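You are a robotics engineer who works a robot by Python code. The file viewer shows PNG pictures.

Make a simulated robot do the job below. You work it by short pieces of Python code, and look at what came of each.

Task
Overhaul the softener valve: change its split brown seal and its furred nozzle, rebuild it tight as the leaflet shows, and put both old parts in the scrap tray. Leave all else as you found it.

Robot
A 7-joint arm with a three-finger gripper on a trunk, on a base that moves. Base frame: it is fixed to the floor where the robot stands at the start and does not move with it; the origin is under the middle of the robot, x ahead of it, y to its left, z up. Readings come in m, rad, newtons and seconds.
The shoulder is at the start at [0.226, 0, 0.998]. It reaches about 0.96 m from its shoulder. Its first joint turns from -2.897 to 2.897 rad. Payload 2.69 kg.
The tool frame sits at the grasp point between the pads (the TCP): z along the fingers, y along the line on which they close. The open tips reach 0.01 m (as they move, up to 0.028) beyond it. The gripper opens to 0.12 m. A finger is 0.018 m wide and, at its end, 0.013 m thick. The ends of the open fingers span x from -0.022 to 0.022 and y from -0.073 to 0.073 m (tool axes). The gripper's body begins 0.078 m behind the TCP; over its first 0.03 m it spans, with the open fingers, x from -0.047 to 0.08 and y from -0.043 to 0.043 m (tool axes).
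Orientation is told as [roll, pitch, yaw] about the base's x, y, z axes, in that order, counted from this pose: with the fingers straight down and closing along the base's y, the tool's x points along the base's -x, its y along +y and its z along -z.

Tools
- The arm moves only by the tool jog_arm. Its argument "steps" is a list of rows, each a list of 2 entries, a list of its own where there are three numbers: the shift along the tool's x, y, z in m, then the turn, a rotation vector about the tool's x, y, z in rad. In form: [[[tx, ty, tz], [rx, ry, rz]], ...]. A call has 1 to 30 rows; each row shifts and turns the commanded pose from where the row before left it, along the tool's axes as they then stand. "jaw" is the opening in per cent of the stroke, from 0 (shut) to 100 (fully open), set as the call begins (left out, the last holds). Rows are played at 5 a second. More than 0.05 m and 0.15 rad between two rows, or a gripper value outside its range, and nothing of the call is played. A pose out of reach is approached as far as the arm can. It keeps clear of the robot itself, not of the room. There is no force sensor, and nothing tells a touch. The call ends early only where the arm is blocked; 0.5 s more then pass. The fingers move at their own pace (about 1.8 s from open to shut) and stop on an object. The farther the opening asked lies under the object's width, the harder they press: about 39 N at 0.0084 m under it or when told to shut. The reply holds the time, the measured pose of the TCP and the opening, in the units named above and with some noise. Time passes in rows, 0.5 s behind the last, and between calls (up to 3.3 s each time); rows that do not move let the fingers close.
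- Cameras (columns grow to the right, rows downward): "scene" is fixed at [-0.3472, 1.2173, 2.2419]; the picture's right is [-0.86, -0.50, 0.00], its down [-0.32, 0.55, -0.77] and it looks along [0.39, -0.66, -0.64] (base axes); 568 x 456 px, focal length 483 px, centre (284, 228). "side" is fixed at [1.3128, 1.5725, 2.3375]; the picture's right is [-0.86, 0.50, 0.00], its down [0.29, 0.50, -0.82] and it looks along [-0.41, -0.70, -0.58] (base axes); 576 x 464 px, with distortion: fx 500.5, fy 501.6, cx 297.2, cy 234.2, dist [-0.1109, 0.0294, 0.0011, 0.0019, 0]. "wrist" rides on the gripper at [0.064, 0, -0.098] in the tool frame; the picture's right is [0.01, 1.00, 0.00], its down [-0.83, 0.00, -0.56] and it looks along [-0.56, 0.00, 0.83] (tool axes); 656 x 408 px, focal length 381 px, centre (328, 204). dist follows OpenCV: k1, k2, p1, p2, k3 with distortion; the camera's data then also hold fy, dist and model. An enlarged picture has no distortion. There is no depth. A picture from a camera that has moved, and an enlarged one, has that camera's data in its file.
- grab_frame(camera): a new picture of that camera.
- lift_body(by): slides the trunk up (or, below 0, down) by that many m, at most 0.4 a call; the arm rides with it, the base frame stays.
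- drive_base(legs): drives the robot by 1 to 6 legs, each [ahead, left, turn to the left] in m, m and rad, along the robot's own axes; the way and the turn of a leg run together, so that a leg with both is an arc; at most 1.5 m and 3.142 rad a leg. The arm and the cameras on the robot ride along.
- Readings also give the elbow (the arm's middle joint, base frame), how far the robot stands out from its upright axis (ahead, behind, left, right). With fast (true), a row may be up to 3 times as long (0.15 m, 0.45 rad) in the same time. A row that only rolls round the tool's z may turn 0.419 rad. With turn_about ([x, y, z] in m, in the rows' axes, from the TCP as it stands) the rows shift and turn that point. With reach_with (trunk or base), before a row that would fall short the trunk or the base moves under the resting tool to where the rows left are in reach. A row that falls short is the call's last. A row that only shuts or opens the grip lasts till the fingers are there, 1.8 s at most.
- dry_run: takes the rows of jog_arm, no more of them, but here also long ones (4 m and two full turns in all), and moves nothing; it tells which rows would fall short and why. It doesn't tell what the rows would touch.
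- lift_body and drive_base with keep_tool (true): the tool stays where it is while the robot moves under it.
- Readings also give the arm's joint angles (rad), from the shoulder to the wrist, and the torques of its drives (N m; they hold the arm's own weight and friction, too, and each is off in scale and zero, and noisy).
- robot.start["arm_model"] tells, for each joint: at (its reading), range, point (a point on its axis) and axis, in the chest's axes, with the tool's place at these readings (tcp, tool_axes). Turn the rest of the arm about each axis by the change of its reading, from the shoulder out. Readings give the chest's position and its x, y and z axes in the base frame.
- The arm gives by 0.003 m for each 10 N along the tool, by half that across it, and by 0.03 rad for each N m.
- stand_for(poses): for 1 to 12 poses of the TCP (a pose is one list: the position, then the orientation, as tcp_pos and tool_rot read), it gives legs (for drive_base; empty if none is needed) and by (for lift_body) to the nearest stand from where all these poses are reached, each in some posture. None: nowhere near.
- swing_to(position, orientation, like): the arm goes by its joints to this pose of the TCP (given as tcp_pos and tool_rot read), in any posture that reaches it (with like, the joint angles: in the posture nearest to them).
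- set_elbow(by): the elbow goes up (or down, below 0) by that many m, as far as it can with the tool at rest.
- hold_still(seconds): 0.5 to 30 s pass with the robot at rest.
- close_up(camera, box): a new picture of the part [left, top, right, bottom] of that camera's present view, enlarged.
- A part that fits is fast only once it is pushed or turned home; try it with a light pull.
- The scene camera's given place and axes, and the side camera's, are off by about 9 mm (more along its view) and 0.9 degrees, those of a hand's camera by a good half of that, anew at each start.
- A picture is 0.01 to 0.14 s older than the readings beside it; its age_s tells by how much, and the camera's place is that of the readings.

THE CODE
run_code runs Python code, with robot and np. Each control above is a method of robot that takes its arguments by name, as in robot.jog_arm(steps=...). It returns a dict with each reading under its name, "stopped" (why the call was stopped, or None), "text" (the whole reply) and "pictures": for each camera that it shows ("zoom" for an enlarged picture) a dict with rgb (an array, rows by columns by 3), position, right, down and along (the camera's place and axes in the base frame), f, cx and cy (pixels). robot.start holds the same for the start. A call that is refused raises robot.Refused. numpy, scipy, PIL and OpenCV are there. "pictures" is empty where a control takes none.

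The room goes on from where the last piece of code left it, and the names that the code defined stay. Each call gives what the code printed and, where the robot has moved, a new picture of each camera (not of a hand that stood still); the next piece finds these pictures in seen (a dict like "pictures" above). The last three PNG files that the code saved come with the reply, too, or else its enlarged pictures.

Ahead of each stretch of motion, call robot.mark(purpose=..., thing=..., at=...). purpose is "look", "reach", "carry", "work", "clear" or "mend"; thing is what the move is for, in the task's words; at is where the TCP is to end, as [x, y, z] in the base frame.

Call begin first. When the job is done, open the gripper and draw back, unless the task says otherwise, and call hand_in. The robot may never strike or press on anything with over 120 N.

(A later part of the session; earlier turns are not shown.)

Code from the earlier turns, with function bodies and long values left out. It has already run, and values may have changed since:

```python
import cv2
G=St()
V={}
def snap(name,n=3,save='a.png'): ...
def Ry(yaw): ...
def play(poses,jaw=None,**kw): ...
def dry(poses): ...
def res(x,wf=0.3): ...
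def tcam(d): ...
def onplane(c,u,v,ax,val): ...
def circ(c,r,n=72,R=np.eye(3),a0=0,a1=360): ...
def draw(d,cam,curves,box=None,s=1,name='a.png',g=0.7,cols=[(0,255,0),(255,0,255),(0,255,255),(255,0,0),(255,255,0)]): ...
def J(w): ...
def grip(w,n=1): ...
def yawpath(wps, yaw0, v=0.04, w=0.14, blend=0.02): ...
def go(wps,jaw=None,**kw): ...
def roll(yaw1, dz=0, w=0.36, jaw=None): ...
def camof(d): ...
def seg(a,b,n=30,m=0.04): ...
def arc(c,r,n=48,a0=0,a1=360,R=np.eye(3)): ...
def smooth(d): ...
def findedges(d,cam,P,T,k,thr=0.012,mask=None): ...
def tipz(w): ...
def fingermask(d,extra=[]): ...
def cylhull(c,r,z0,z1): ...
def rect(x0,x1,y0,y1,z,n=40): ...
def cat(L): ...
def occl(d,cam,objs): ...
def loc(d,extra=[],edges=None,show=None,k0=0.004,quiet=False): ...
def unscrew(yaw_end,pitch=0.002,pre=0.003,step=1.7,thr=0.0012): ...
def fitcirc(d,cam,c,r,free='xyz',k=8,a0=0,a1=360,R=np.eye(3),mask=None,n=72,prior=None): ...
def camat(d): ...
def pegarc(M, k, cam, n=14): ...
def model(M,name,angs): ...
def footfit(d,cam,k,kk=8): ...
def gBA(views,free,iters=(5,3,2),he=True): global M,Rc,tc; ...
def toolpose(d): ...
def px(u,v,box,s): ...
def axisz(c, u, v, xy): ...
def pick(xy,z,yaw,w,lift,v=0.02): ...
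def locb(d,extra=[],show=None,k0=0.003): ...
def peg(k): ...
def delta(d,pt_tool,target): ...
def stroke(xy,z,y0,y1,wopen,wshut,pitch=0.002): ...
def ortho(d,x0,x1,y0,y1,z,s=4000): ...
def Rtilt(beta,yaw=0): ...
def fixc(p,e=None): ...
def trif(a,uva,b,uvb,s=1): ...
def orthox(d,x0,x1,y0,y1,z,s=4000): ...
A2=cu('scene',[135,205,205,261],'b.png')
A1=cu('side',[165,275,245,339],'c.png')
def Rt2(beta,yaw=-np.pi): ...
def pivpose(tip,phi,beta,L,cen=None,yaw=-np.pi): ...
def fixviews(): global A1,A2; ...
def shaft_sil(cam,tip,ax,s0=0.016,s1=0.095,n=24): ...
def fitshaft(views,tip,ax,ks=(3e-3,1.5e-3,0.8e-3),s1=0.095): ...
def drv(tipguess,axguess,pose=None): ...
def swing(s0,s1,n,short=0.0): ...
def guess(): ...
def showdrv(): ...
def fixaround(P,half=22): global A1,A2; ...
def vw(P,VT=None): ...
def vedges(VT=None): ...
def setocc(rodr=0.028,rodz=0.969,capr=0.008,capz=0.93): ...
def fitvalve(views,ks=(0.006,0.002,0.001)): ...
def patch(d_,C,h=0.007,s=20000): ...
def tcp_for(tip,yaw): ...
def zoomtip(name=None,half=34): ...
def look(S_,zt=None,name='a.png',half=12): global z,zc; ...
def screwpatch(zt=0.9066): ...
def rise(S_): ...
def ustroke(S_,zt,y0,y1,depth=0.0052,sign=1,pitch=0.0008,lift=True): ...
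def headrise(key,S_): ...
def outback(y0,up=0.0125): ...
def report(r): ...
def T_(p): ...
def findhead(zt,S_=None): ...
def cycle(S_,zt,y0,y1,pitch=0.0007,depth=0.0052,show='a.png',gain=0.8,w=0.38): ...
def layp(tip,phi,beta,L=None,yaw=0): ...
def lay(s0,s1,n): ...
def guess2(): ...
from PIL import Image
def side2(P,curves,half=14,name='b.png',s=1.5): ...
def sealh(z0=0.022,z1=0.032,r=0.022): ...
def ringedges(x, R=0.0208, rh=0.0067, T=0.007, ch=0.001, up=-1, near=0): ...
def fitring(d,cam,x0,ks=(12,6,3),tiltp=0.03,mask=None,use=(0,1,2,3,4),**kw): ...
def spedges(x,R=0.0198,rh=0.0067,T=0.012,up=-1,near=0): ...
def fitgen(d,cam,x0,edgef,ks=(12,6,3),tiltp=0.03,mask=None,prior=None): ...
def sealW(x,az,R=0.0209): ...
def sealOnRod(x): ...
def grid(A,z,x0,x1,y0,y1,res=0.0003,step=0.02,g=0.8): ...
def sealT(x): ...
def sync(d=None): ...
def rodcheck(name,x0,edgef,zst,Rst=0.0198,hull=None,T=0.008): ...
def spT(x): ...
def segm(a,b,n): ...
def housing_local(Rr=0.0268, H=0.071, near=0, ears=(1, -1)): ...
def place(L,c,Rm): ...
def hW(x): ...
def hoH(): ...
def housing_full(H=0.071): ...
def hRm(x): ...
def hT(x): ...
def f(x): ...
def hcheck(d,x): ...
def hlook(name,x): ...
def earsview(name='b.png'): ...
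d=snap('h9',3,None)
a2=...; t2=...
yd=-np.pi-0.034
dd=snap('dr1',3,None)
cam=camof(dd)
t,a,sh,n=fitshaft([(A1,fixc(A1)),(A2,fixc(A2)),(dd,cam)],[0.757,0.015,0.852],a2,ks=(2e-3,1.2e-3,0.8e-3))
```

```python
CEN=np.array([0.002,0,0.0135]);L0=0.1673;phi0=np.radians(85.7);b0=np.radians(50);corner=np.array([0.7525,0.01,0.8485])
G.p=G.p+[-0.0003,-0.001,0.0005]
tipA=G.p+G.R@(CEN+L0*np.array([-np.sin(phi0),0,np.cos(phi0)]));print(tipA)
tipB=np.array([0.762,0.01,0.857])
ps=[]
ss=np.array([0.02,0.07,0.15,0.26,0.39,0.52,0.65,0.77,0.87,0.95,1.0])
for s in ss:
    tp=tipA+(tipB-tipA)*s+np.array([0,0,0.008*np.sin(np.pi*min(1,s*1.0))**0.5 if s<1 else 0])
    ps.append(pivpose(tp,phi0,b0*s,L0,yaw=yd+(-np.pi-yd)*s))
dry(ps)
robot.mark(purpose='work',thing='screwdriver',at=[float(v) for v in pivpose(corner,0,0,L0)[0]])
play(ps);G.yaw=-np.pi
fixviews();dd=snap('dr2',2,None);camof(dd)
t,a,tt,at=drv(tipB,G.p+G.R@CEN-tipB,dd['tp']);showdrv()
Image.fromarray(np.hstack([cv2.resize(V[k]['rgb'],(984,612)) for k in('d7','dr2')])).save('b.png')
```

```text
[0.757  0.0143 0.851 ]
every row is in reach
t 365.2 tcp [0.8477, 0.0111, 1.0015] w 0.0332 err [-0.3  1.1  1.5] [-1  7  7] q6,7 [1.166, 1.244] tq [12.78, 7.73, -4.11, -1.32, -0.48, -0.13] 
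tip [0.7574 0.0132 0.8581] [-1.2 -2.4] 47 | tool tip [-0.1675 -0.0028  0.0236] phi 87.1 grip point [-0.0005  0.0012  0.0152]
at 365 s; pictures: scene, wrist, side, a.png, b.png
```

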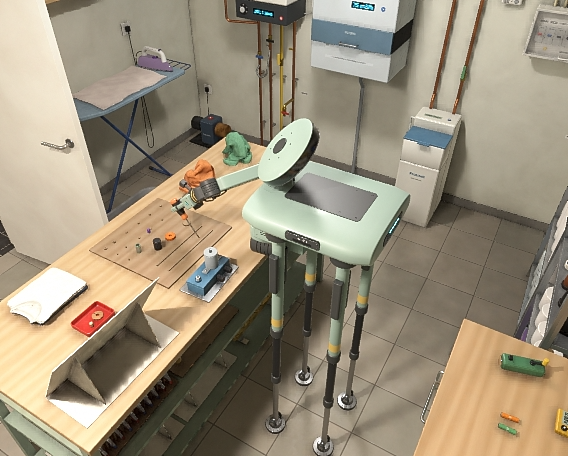

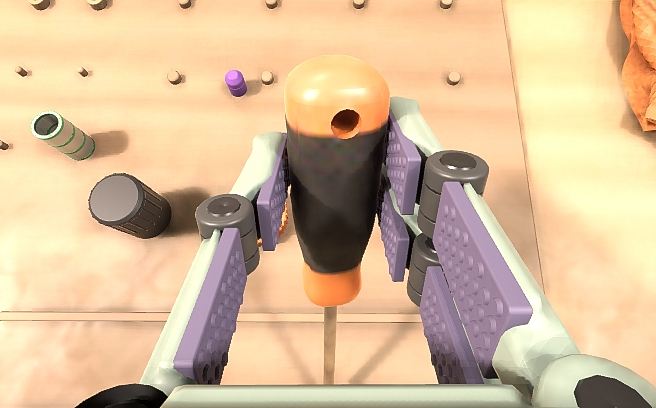

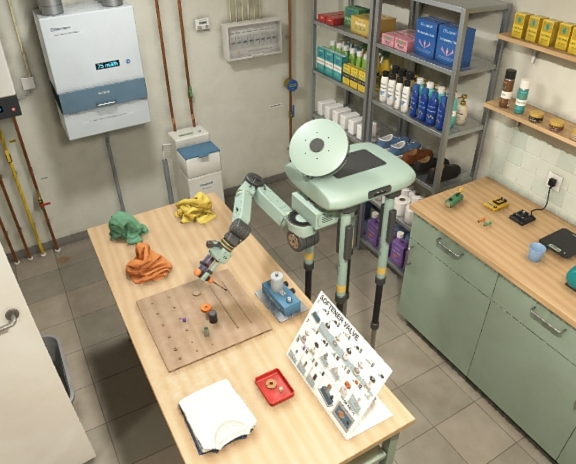

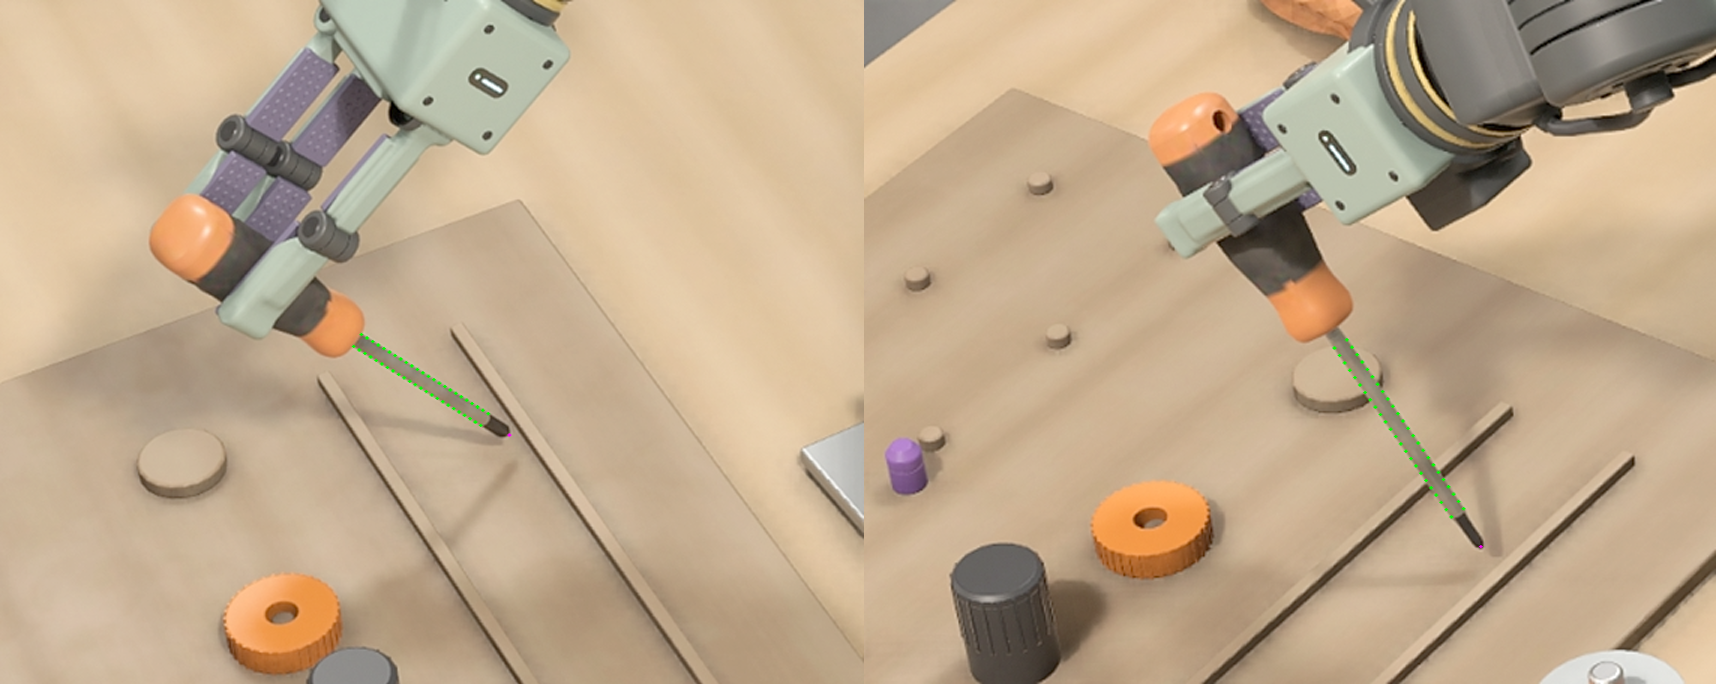

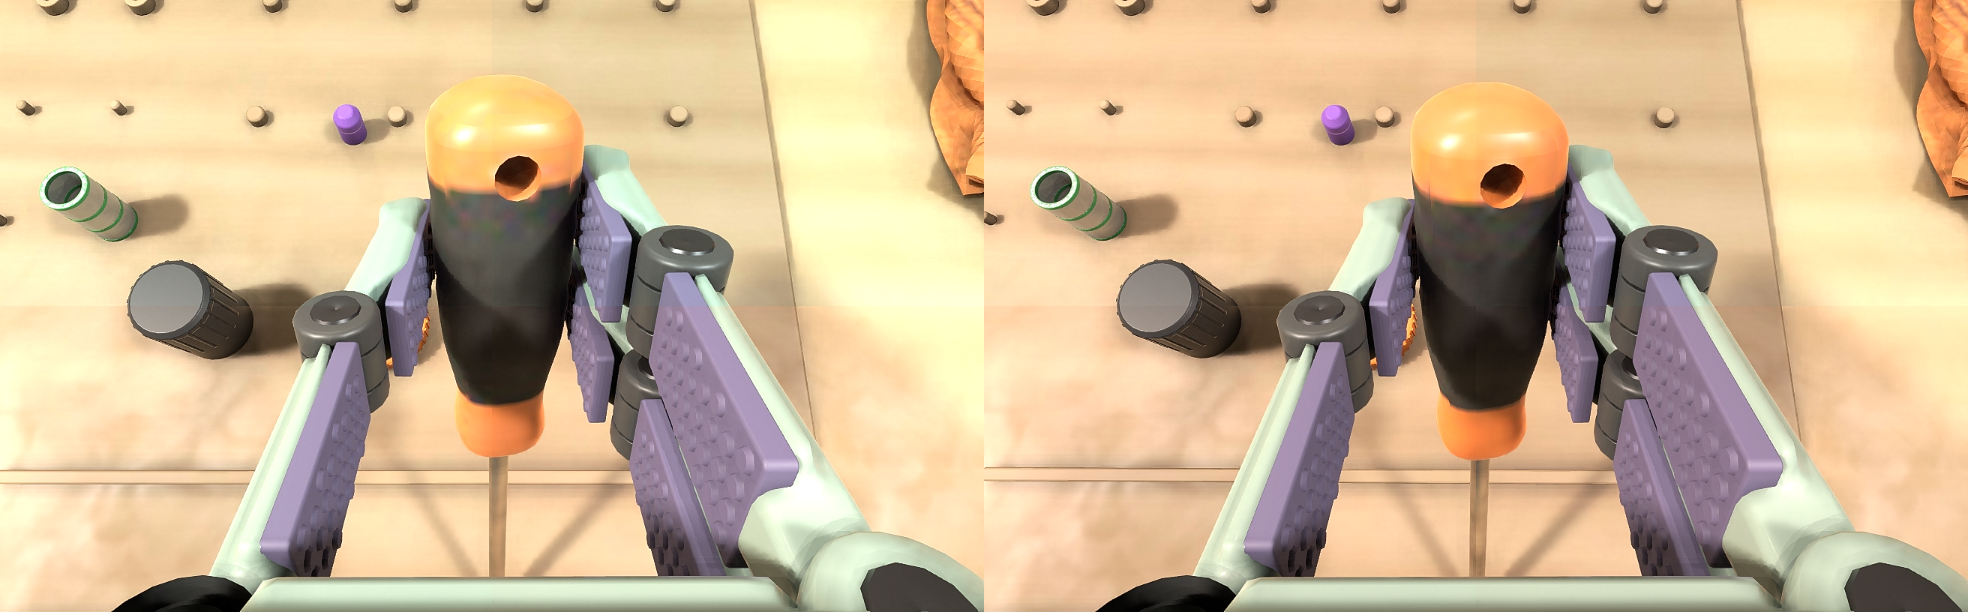

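```python
L0=0.169;phi0=np.radians(86.7);G.p=G.p+[0,0.001,0.001]
ps=[pivpose([0.757,0.01,0.853],phi0,b0,L0),pivpose([0.755,0.01,0.8492],phi0,b0,L0),pivpose(corner,phi0,b0,L0)]+swing(0,0.16,5,0.003)
play(ps)
fixviews();dd=snap('dr3',2,None);camof(dd)
t,a,tt,at=drv(*guess(),dd['tp']);showdrv()
Image.fromarray(np.hstack([cv2.resize(V[k]['rgb'],(984,612)) for k in('d8','dr3')])).save('b.png')
```

```text
t 367.2 tcp [0.8281, 0.0108, 1.0021] w 0.0323 err [-0.2  0.8  0.2] [-2 -3  6] q6,7 [1.222, 1.161] tq [11.63, 7.37, -4.28, -1.2, -0.57, -0.07] 
tip [0.7515 0.0063 0.8496] [1.2 1.7] 47 | tool tip [-0.1593  0.0041  0.0616] phi 73.5 grip point [0.0027 0.001  0.0136]
at 367 s; pictures: scene, wrist, side, a.png, b.png
```

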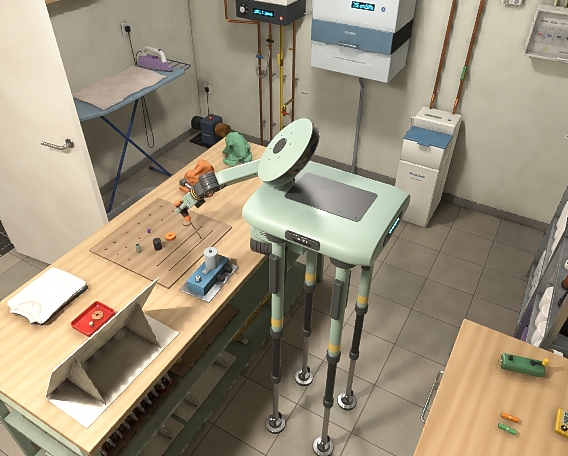

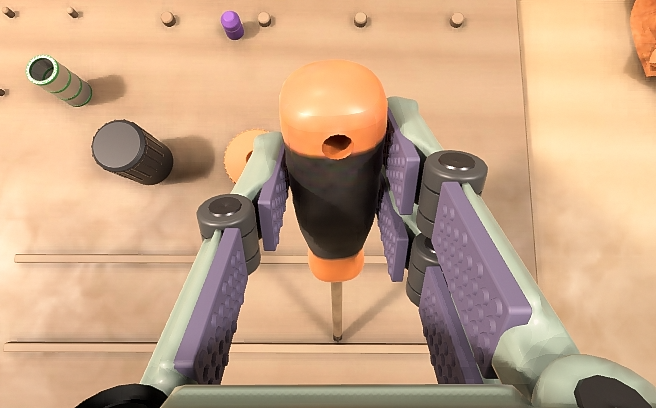

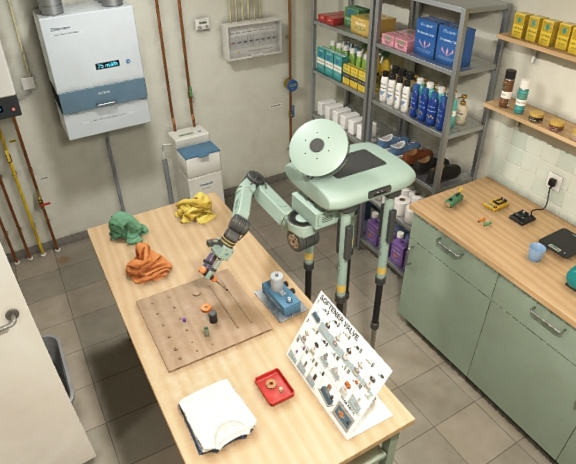

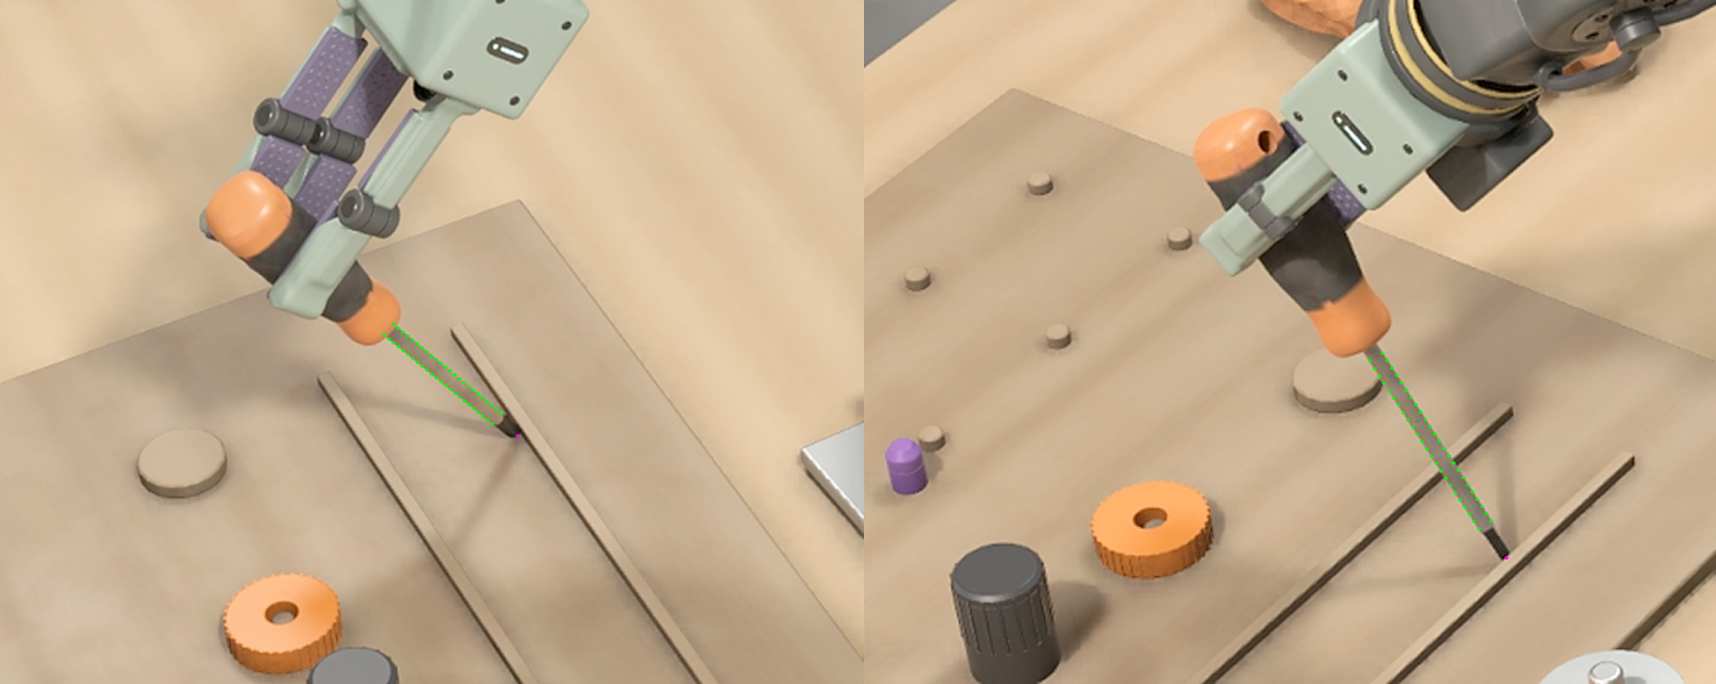

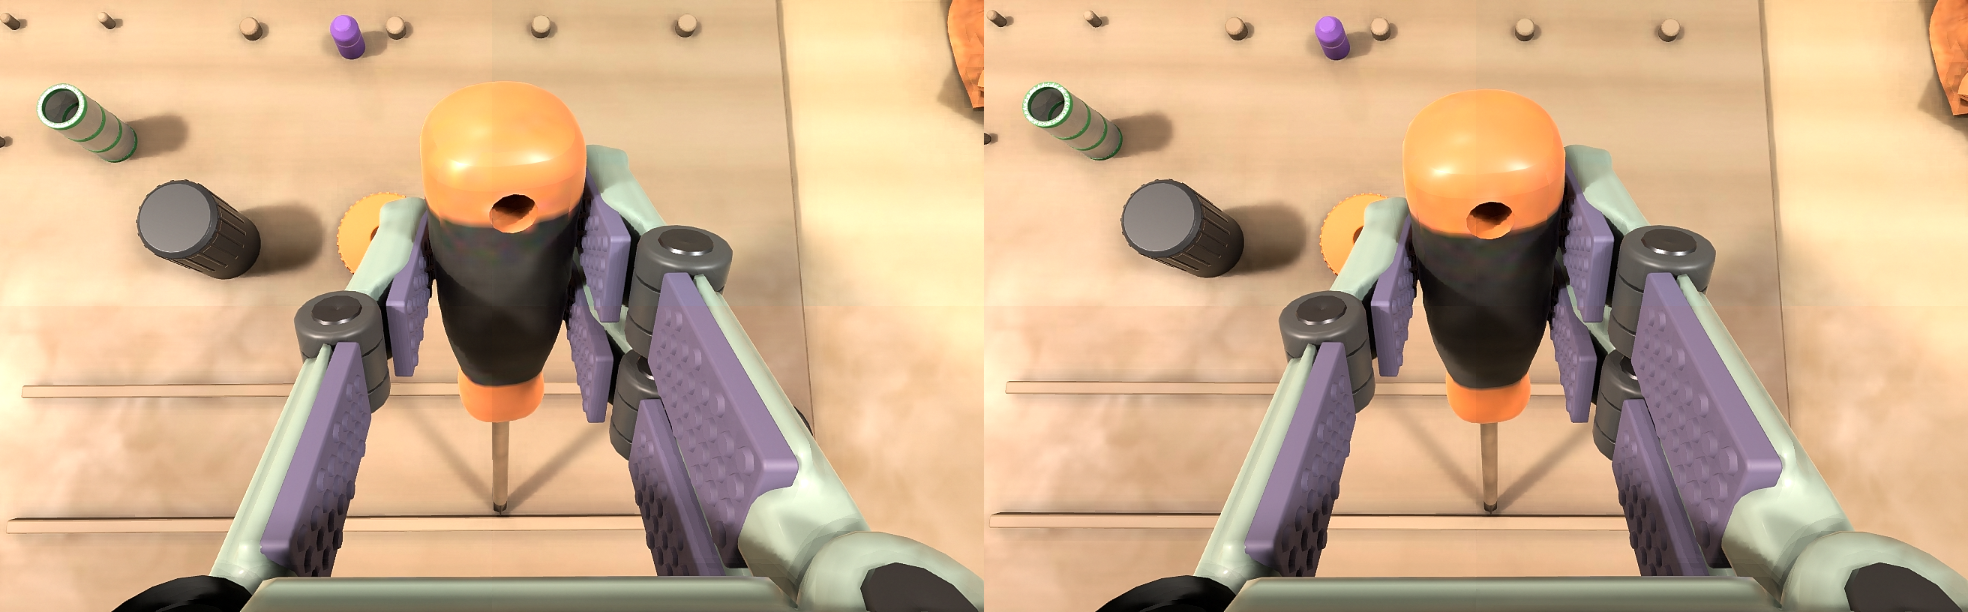

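```python
play(swing(0.16,0.45,6,0.003))
fixviews();dd=snap('dr4',2,None);camof(dd)
t,a,tt,at=drv(*guess(),dd['tp']);showdrv()
Image.fromarray(np.hstack([cv2.resize(V[k]['rgb'],(984,612)) for k in('d9','dr4')])).save('b.png')
```

```text
t 368.8 tcp [0.8018, 0.0088, 1.0193] w 0.0315 err [-0.5 -1.2  2.4] [-4 -3  6] q6,7 [1.438, 1.028] tq [11.35, 6.26, -2.87, 0.39, -0.38, 0.05] 
tip [0.7519 0.0078 0.8491] [0.7 1.5] 47 | tool tip [-0.1231  0.0004  0.1272] phi 46.6 grip point [-0.0004 -0.0007  0.0111]
at 369 s; pictures: scene, wrist, side, a.png, b.png
```

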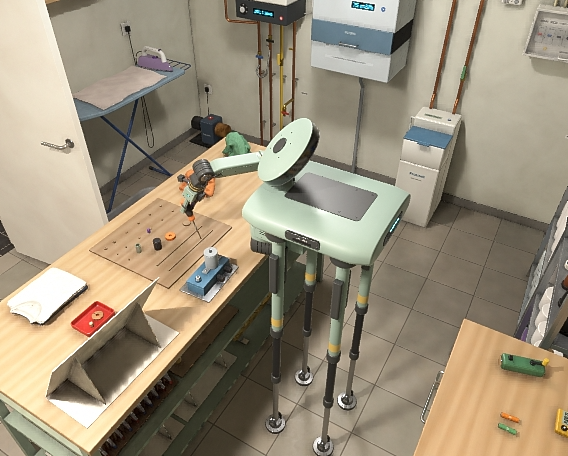

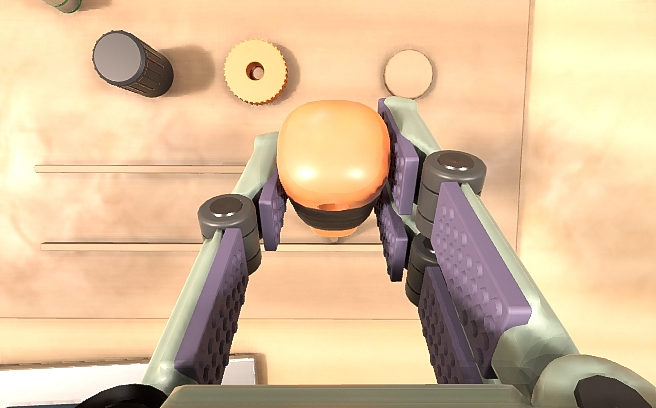

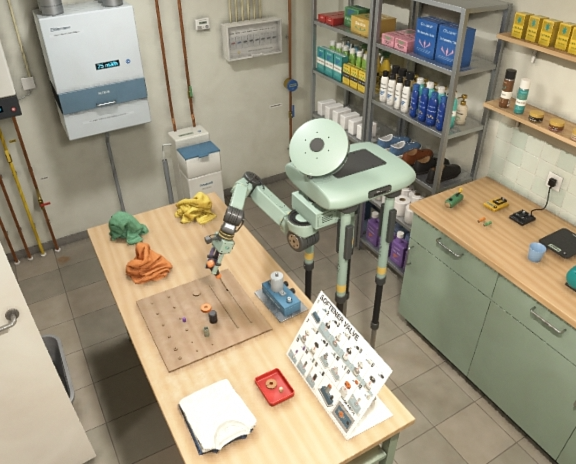

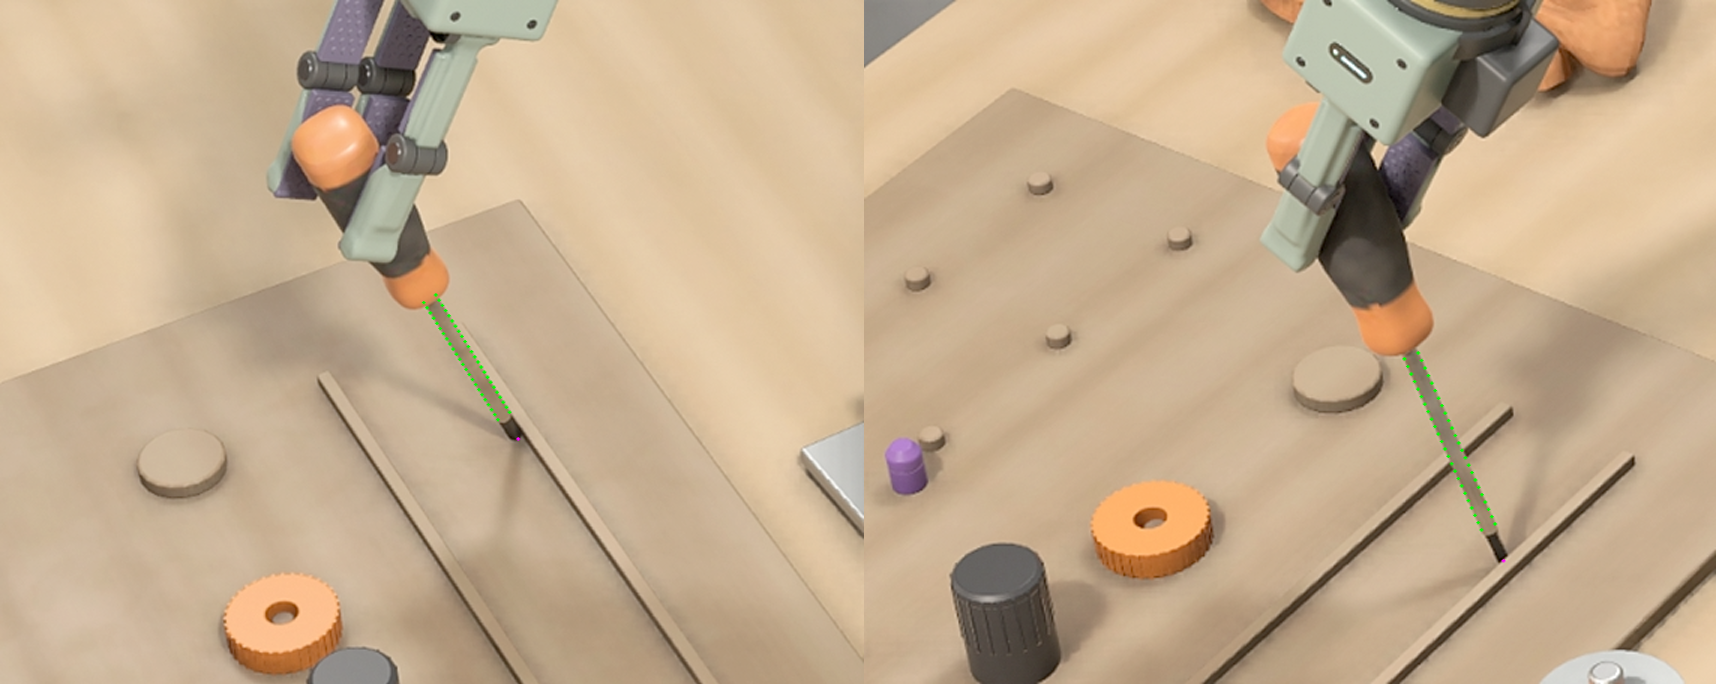

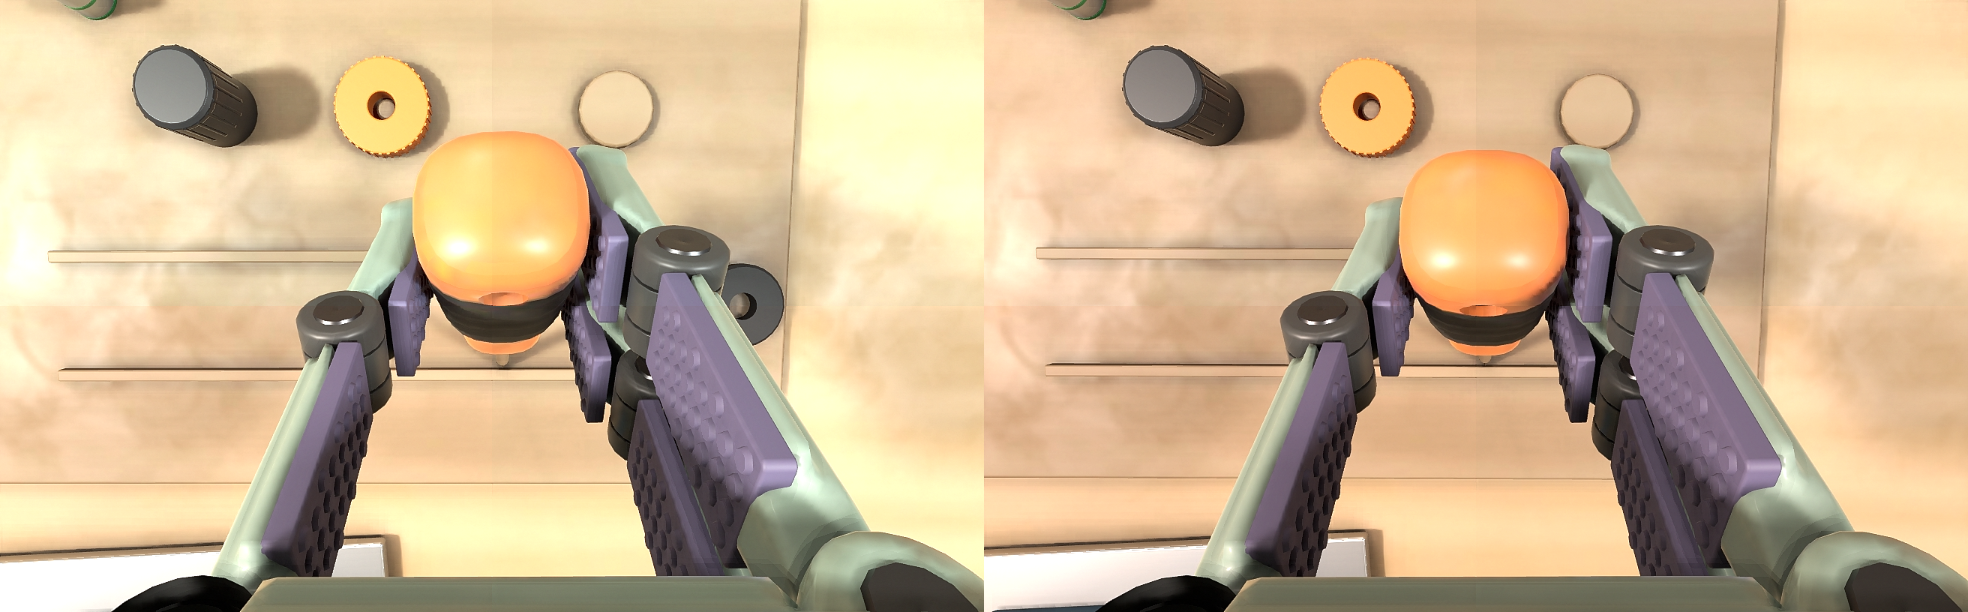

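```python
CEN=np.array([-0.0004,0,0.0111]);ph45=np.radians(46.5)
def sw2(s0,s1,n,La,Lb): 
    return [pivpose(corner,ph45*(1-s)/0.55,b0*(1-s),La+(Lb-La)*(s-s0)/(s1-s0)) for s in np.linspace(s0,s1,n+1)[1:]]
play(sw2(0.45,0.66,5,0.1676,0.159))
fixviews();dd=snap('dr5',2,None);camof(dd)
t,a,tt,at=drv(*guess(),dd['tp']);showdrv()
print('axis x at z=0.011:',tt[0]+at[0]*(0.011-tt[2])/at[2],'L',(0.011-tt[2])/at[2])
Image.fromarray(np.hstack([cv2.resize(V[k]['rgb'],(984,612)) for k in('d10','dr5')])).save('b.png')
```

```text
t 370.2 tcp [0.7805, 0.0088, 1.0194] w 0.0311 err [-1.5 -1.2  4.5] [-1 -2  7] q6,7 [1.543, 0.977] tq [11.96, 3.72, -1.22, 0.49, 0.32, -0.02] 
tip [0.7521 0.0075 0.8487] [0.1 1. ] 45 | tool tip [-0.0777  0.0015  0.1543] phi 27.7 grip point [0.0008 0.     0.0047]
axis x at z=0.011: -0.002515274607257048 L 0.1618420845070457
at 370 s; pictures: scene, wrist, side, a.png, b.png
```

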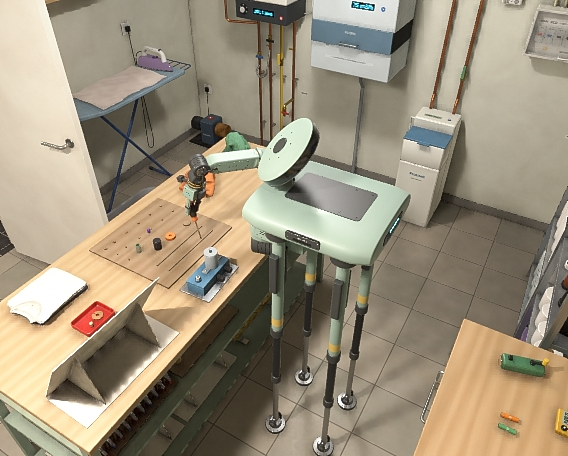

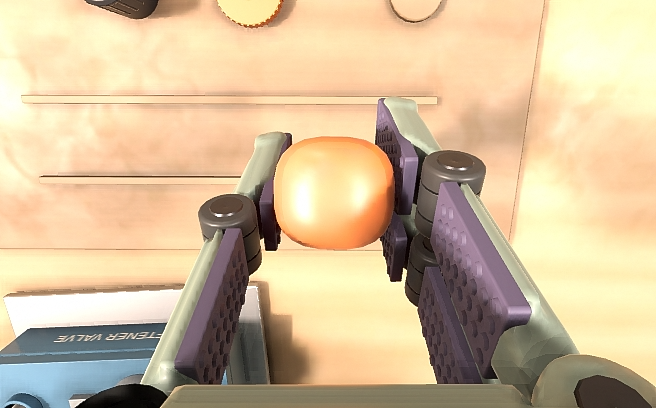

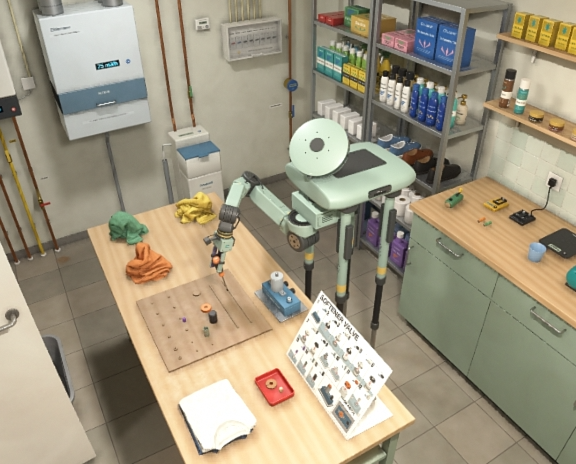

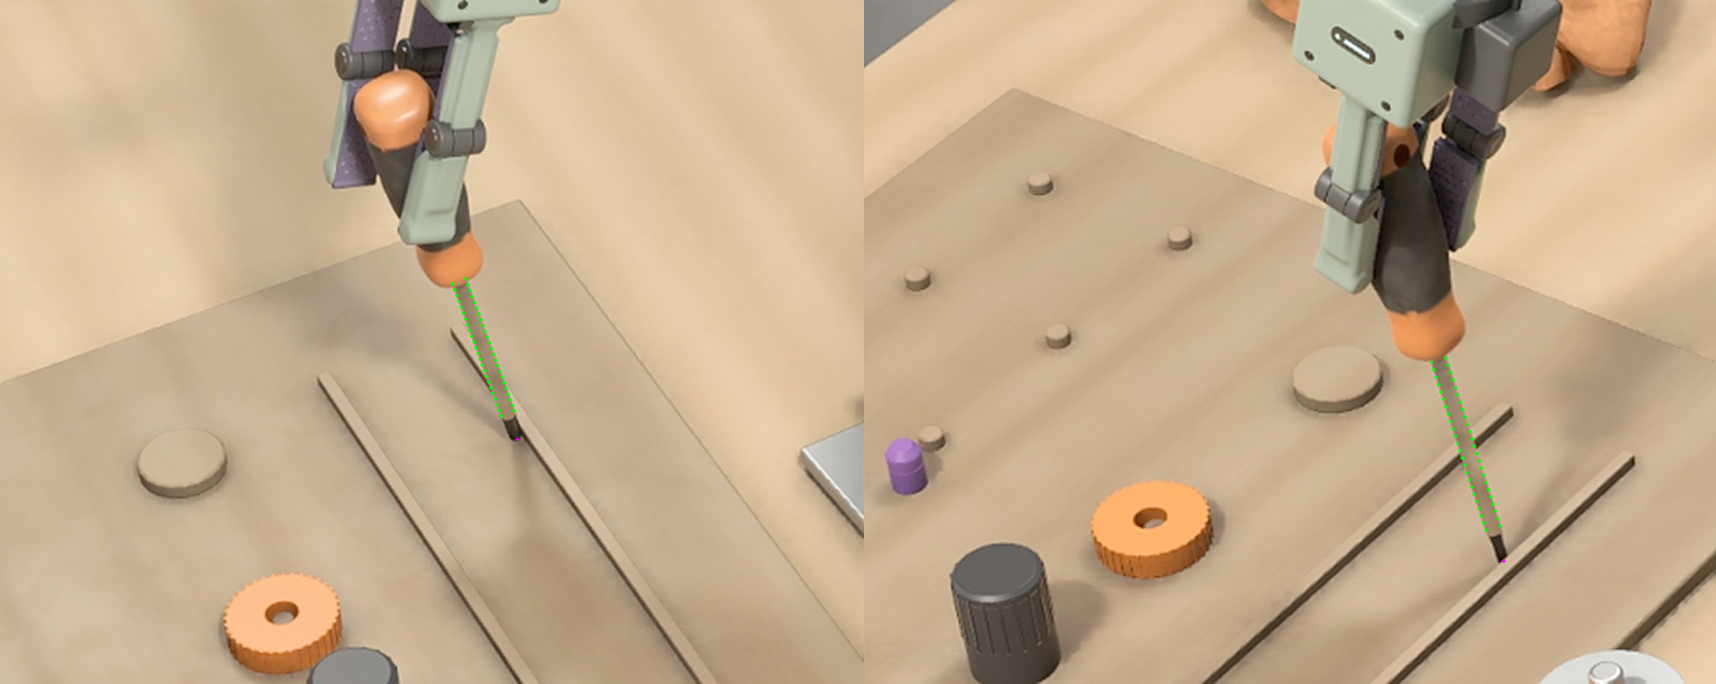

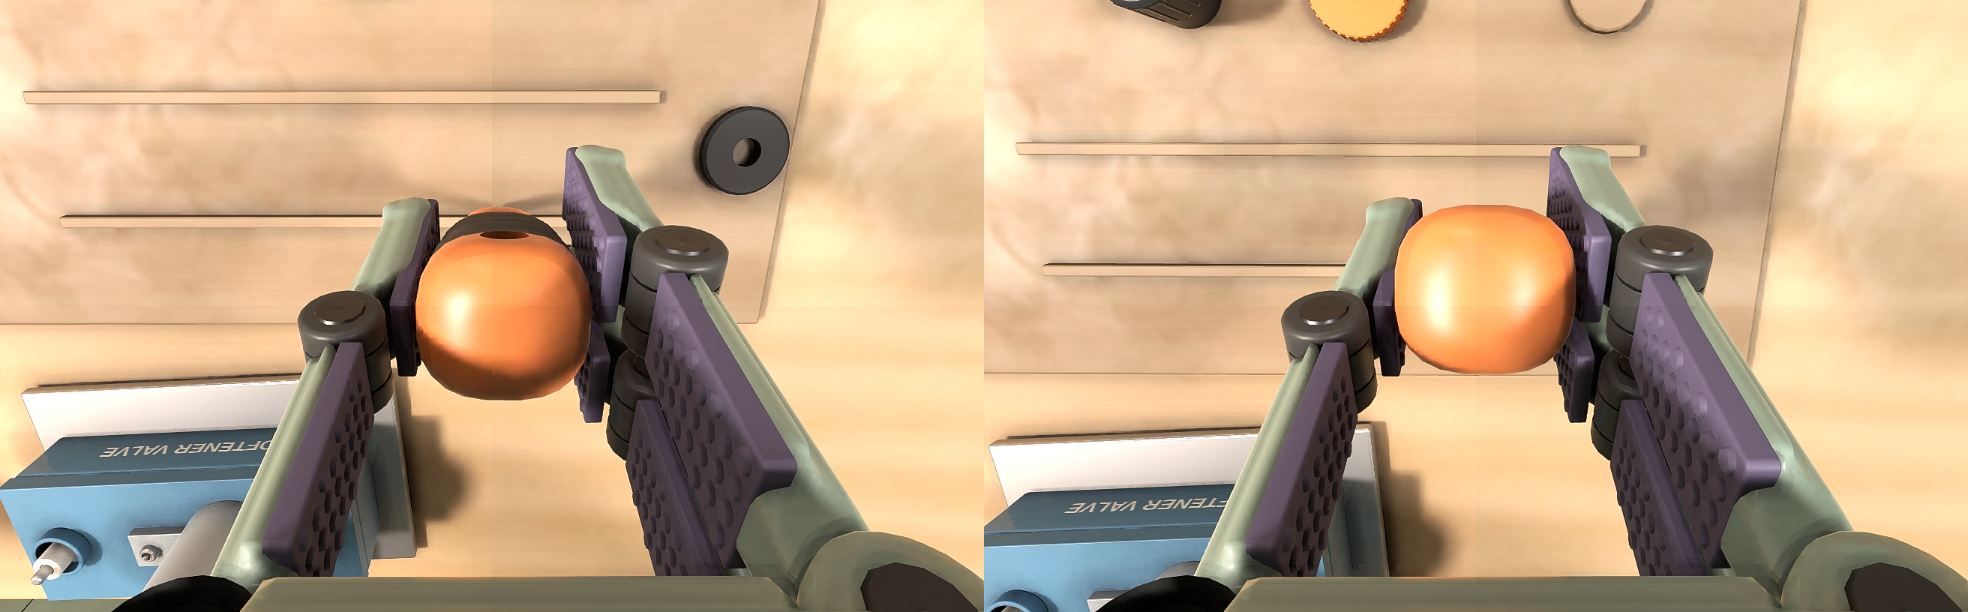

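```python
play(sw2(0.66,0.9,6,0.159,0.159),jaw=J(0.026))
fixviews();dd=snap('dr6',2,None);camof(dd)
t,a,tt,at=drv(*guess(),dd['tp']);showdrv()
print('axis x at z=0.011:',tt[0]+at[0]*(0.011-tt[2])/at[2],'L',(0.011-tt[2])/at[2])
Image.fromarray(np.hstack([cv2.resize(V[k]['rgb'],(984,612)) for k in('d11','dr6')])).save('b.png')
```

```text
t 371.9 tcp [0.7603, 0.0087, 1.0198] w 0.0311 err [-1.2 -1.3  1.5] [-5  0  6] q6,7 [1.667, 0.941] tq [13.11, 6.46, -3.1, 0.35, 0.0, -0.07] 
tip [0.7526 0.0075 0.8483] [-0.3  0.3] 46 | tool tip [-0.0229  0.0008  0.1697] phi 6.7 grip point [-0.0031  0.0006  0.0018]
axis x at z=0.011: -0.004175927306807797 L 0.15978311998188363
at 372 s; pictures: scene, wrist, side, a.png, b.png
```

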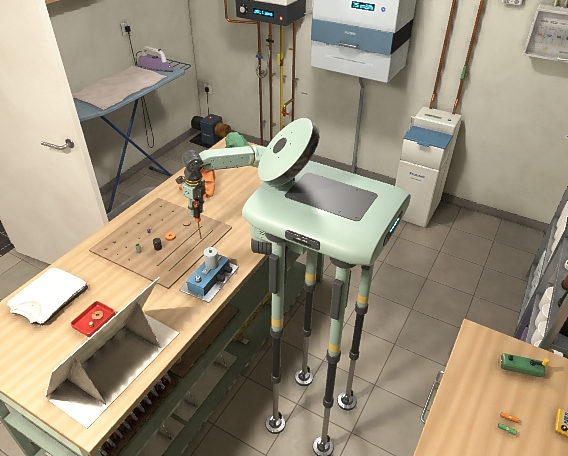

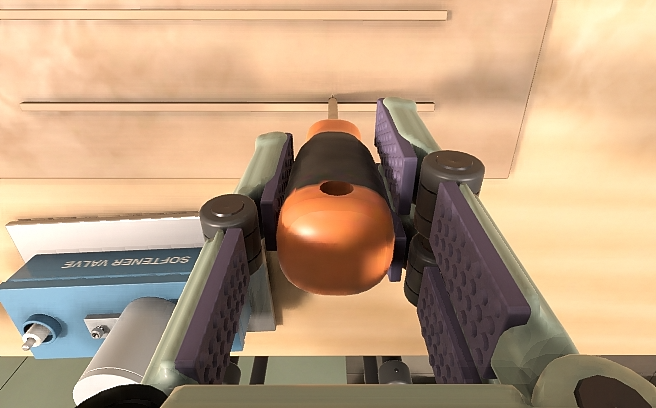

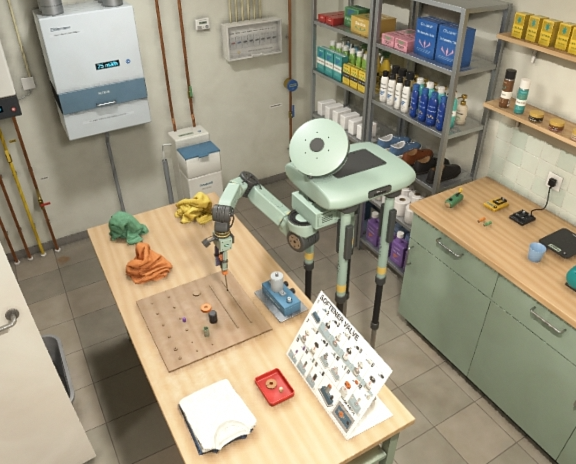

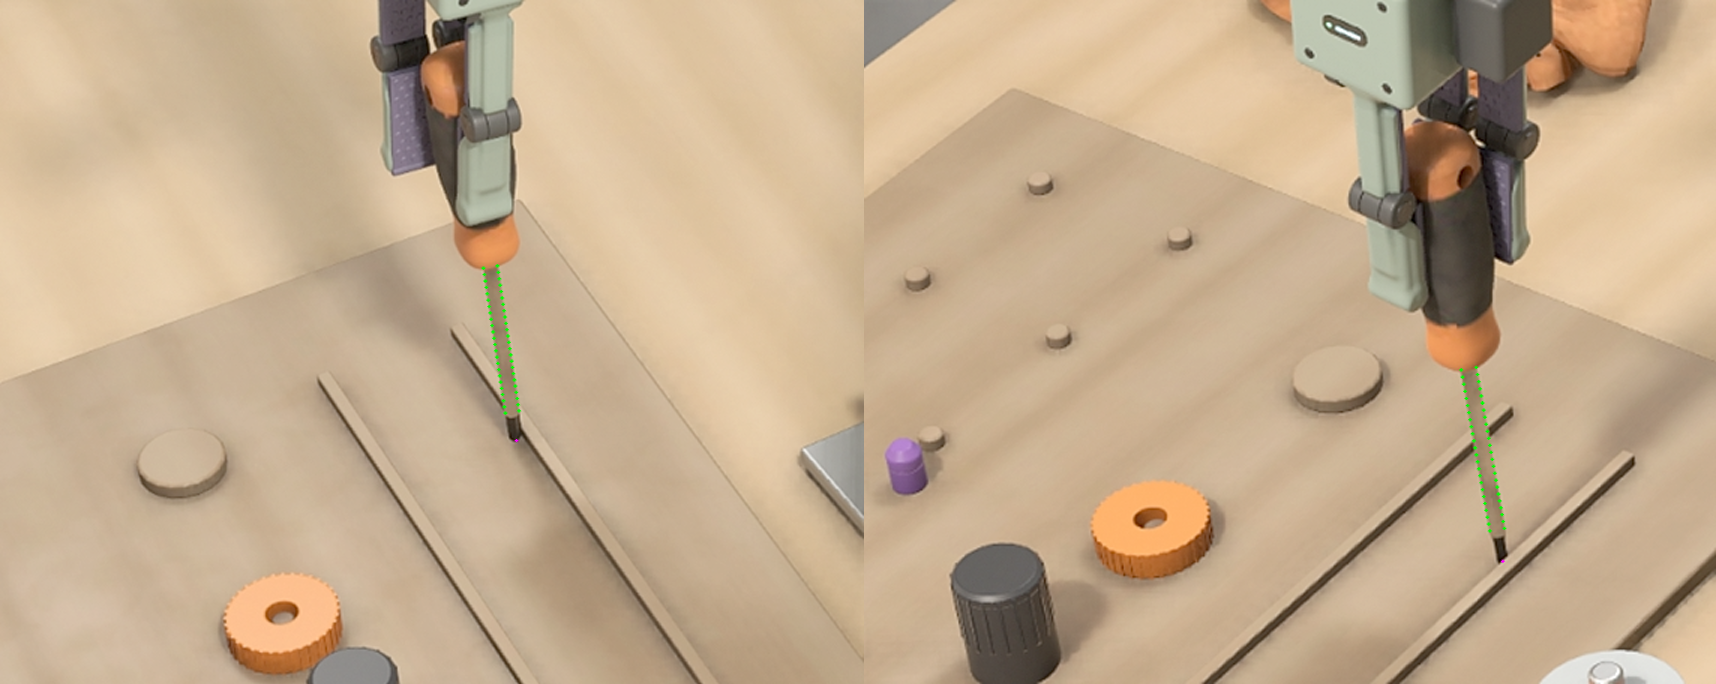

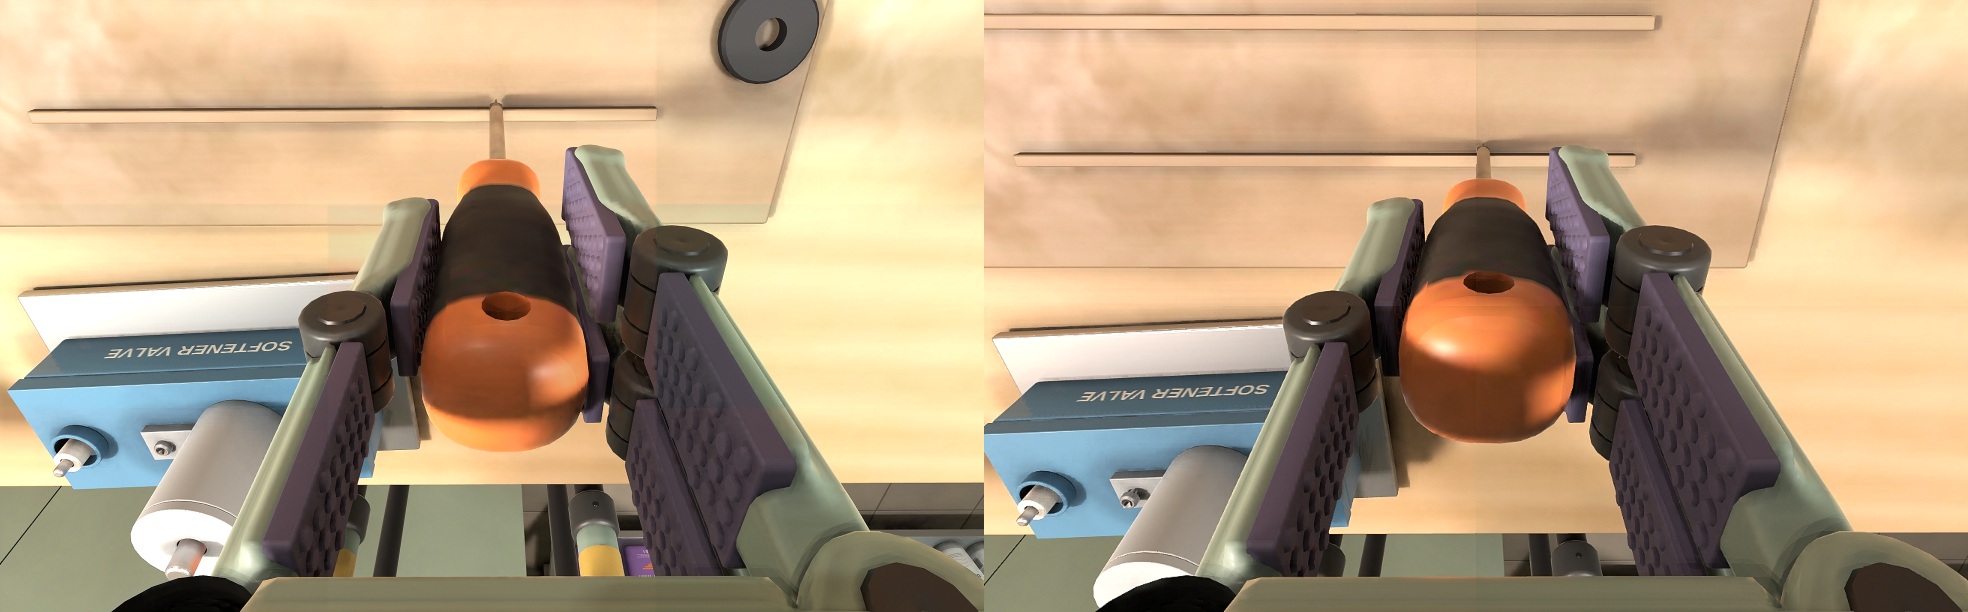

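```python
pE=np.array([0.7540,0.0095,1.0178]);p0=G.p.copy();be=b0*0.1
play([(p0+(pE-p0)*s,Rt2(be*(1-s))) for s in (0.35,0.68,0.9,1)])
grip(0.0)
robot.mark(purpose='carry',thing='screwdriver',at=[0.5786,0.1961,1.085])
go([(G.p+[0.003,0,0.005],-np.pi)])
fixviews();dd=snap('dr7',3,None);cam=camof(dd)
p,R=dd['tp']
t,a,sh,n=fitshaft([(A1,fixc(A1)),(A2,fixc(A2)),(dd,cam)],p+R@[0,0.0005,0.1707],R@[-0.025,0,-1],ks=(2.5e-3,1.2e-3,0.8e-3),s1=0.075)
tt=R.T@(t-p);at=R.T@a;print(t,sh,n,'tool tip',tt,'axis',at)
showdrv()
draw(dd,cam,[shaft_sil(cam,t,a)[0],t],box=[850,130,1150,430],s=3,name='b.png')
```

```text
t 373.0 tcp [0.7535, 0.0066, 1.0189] w 0.0311 err [-0.5 -2.9  1.1] [1 4 7] q6,7 [1.716, 0.927] tq [13.63, 6.8, -2.99, 0.29, -0.03, -0.09] 
t 373.5 tcp [0.7534, 0.0067, 1.0188] w 0.0311 err [-0.6 -2.8  1. ] [-1  4  7] q6,7 [1.716, 0.927] tq [13.03, 6.42, -3.29, 0.0, -0.09, -0.09] 
t 374.0 tcp [0.7564, 0.0075, 1.0233] w 0.0311 err [-0.6 -2.   0.5] [1 6 7] q6,7 [1.723, 0.922] tq [14.07, 7.85, -3.63, -0.12, 0.0, -0.05] 
[0.7551 0.0071 0.8489] [-1.2 -2.1 -7. ] 65 tool tip [-0.0001  0.0009  0.1741] axis [-0.0371 -0.0051 -0.9993]
at 374 s; pictures: scene, wrist, side, a.png, b.png
```

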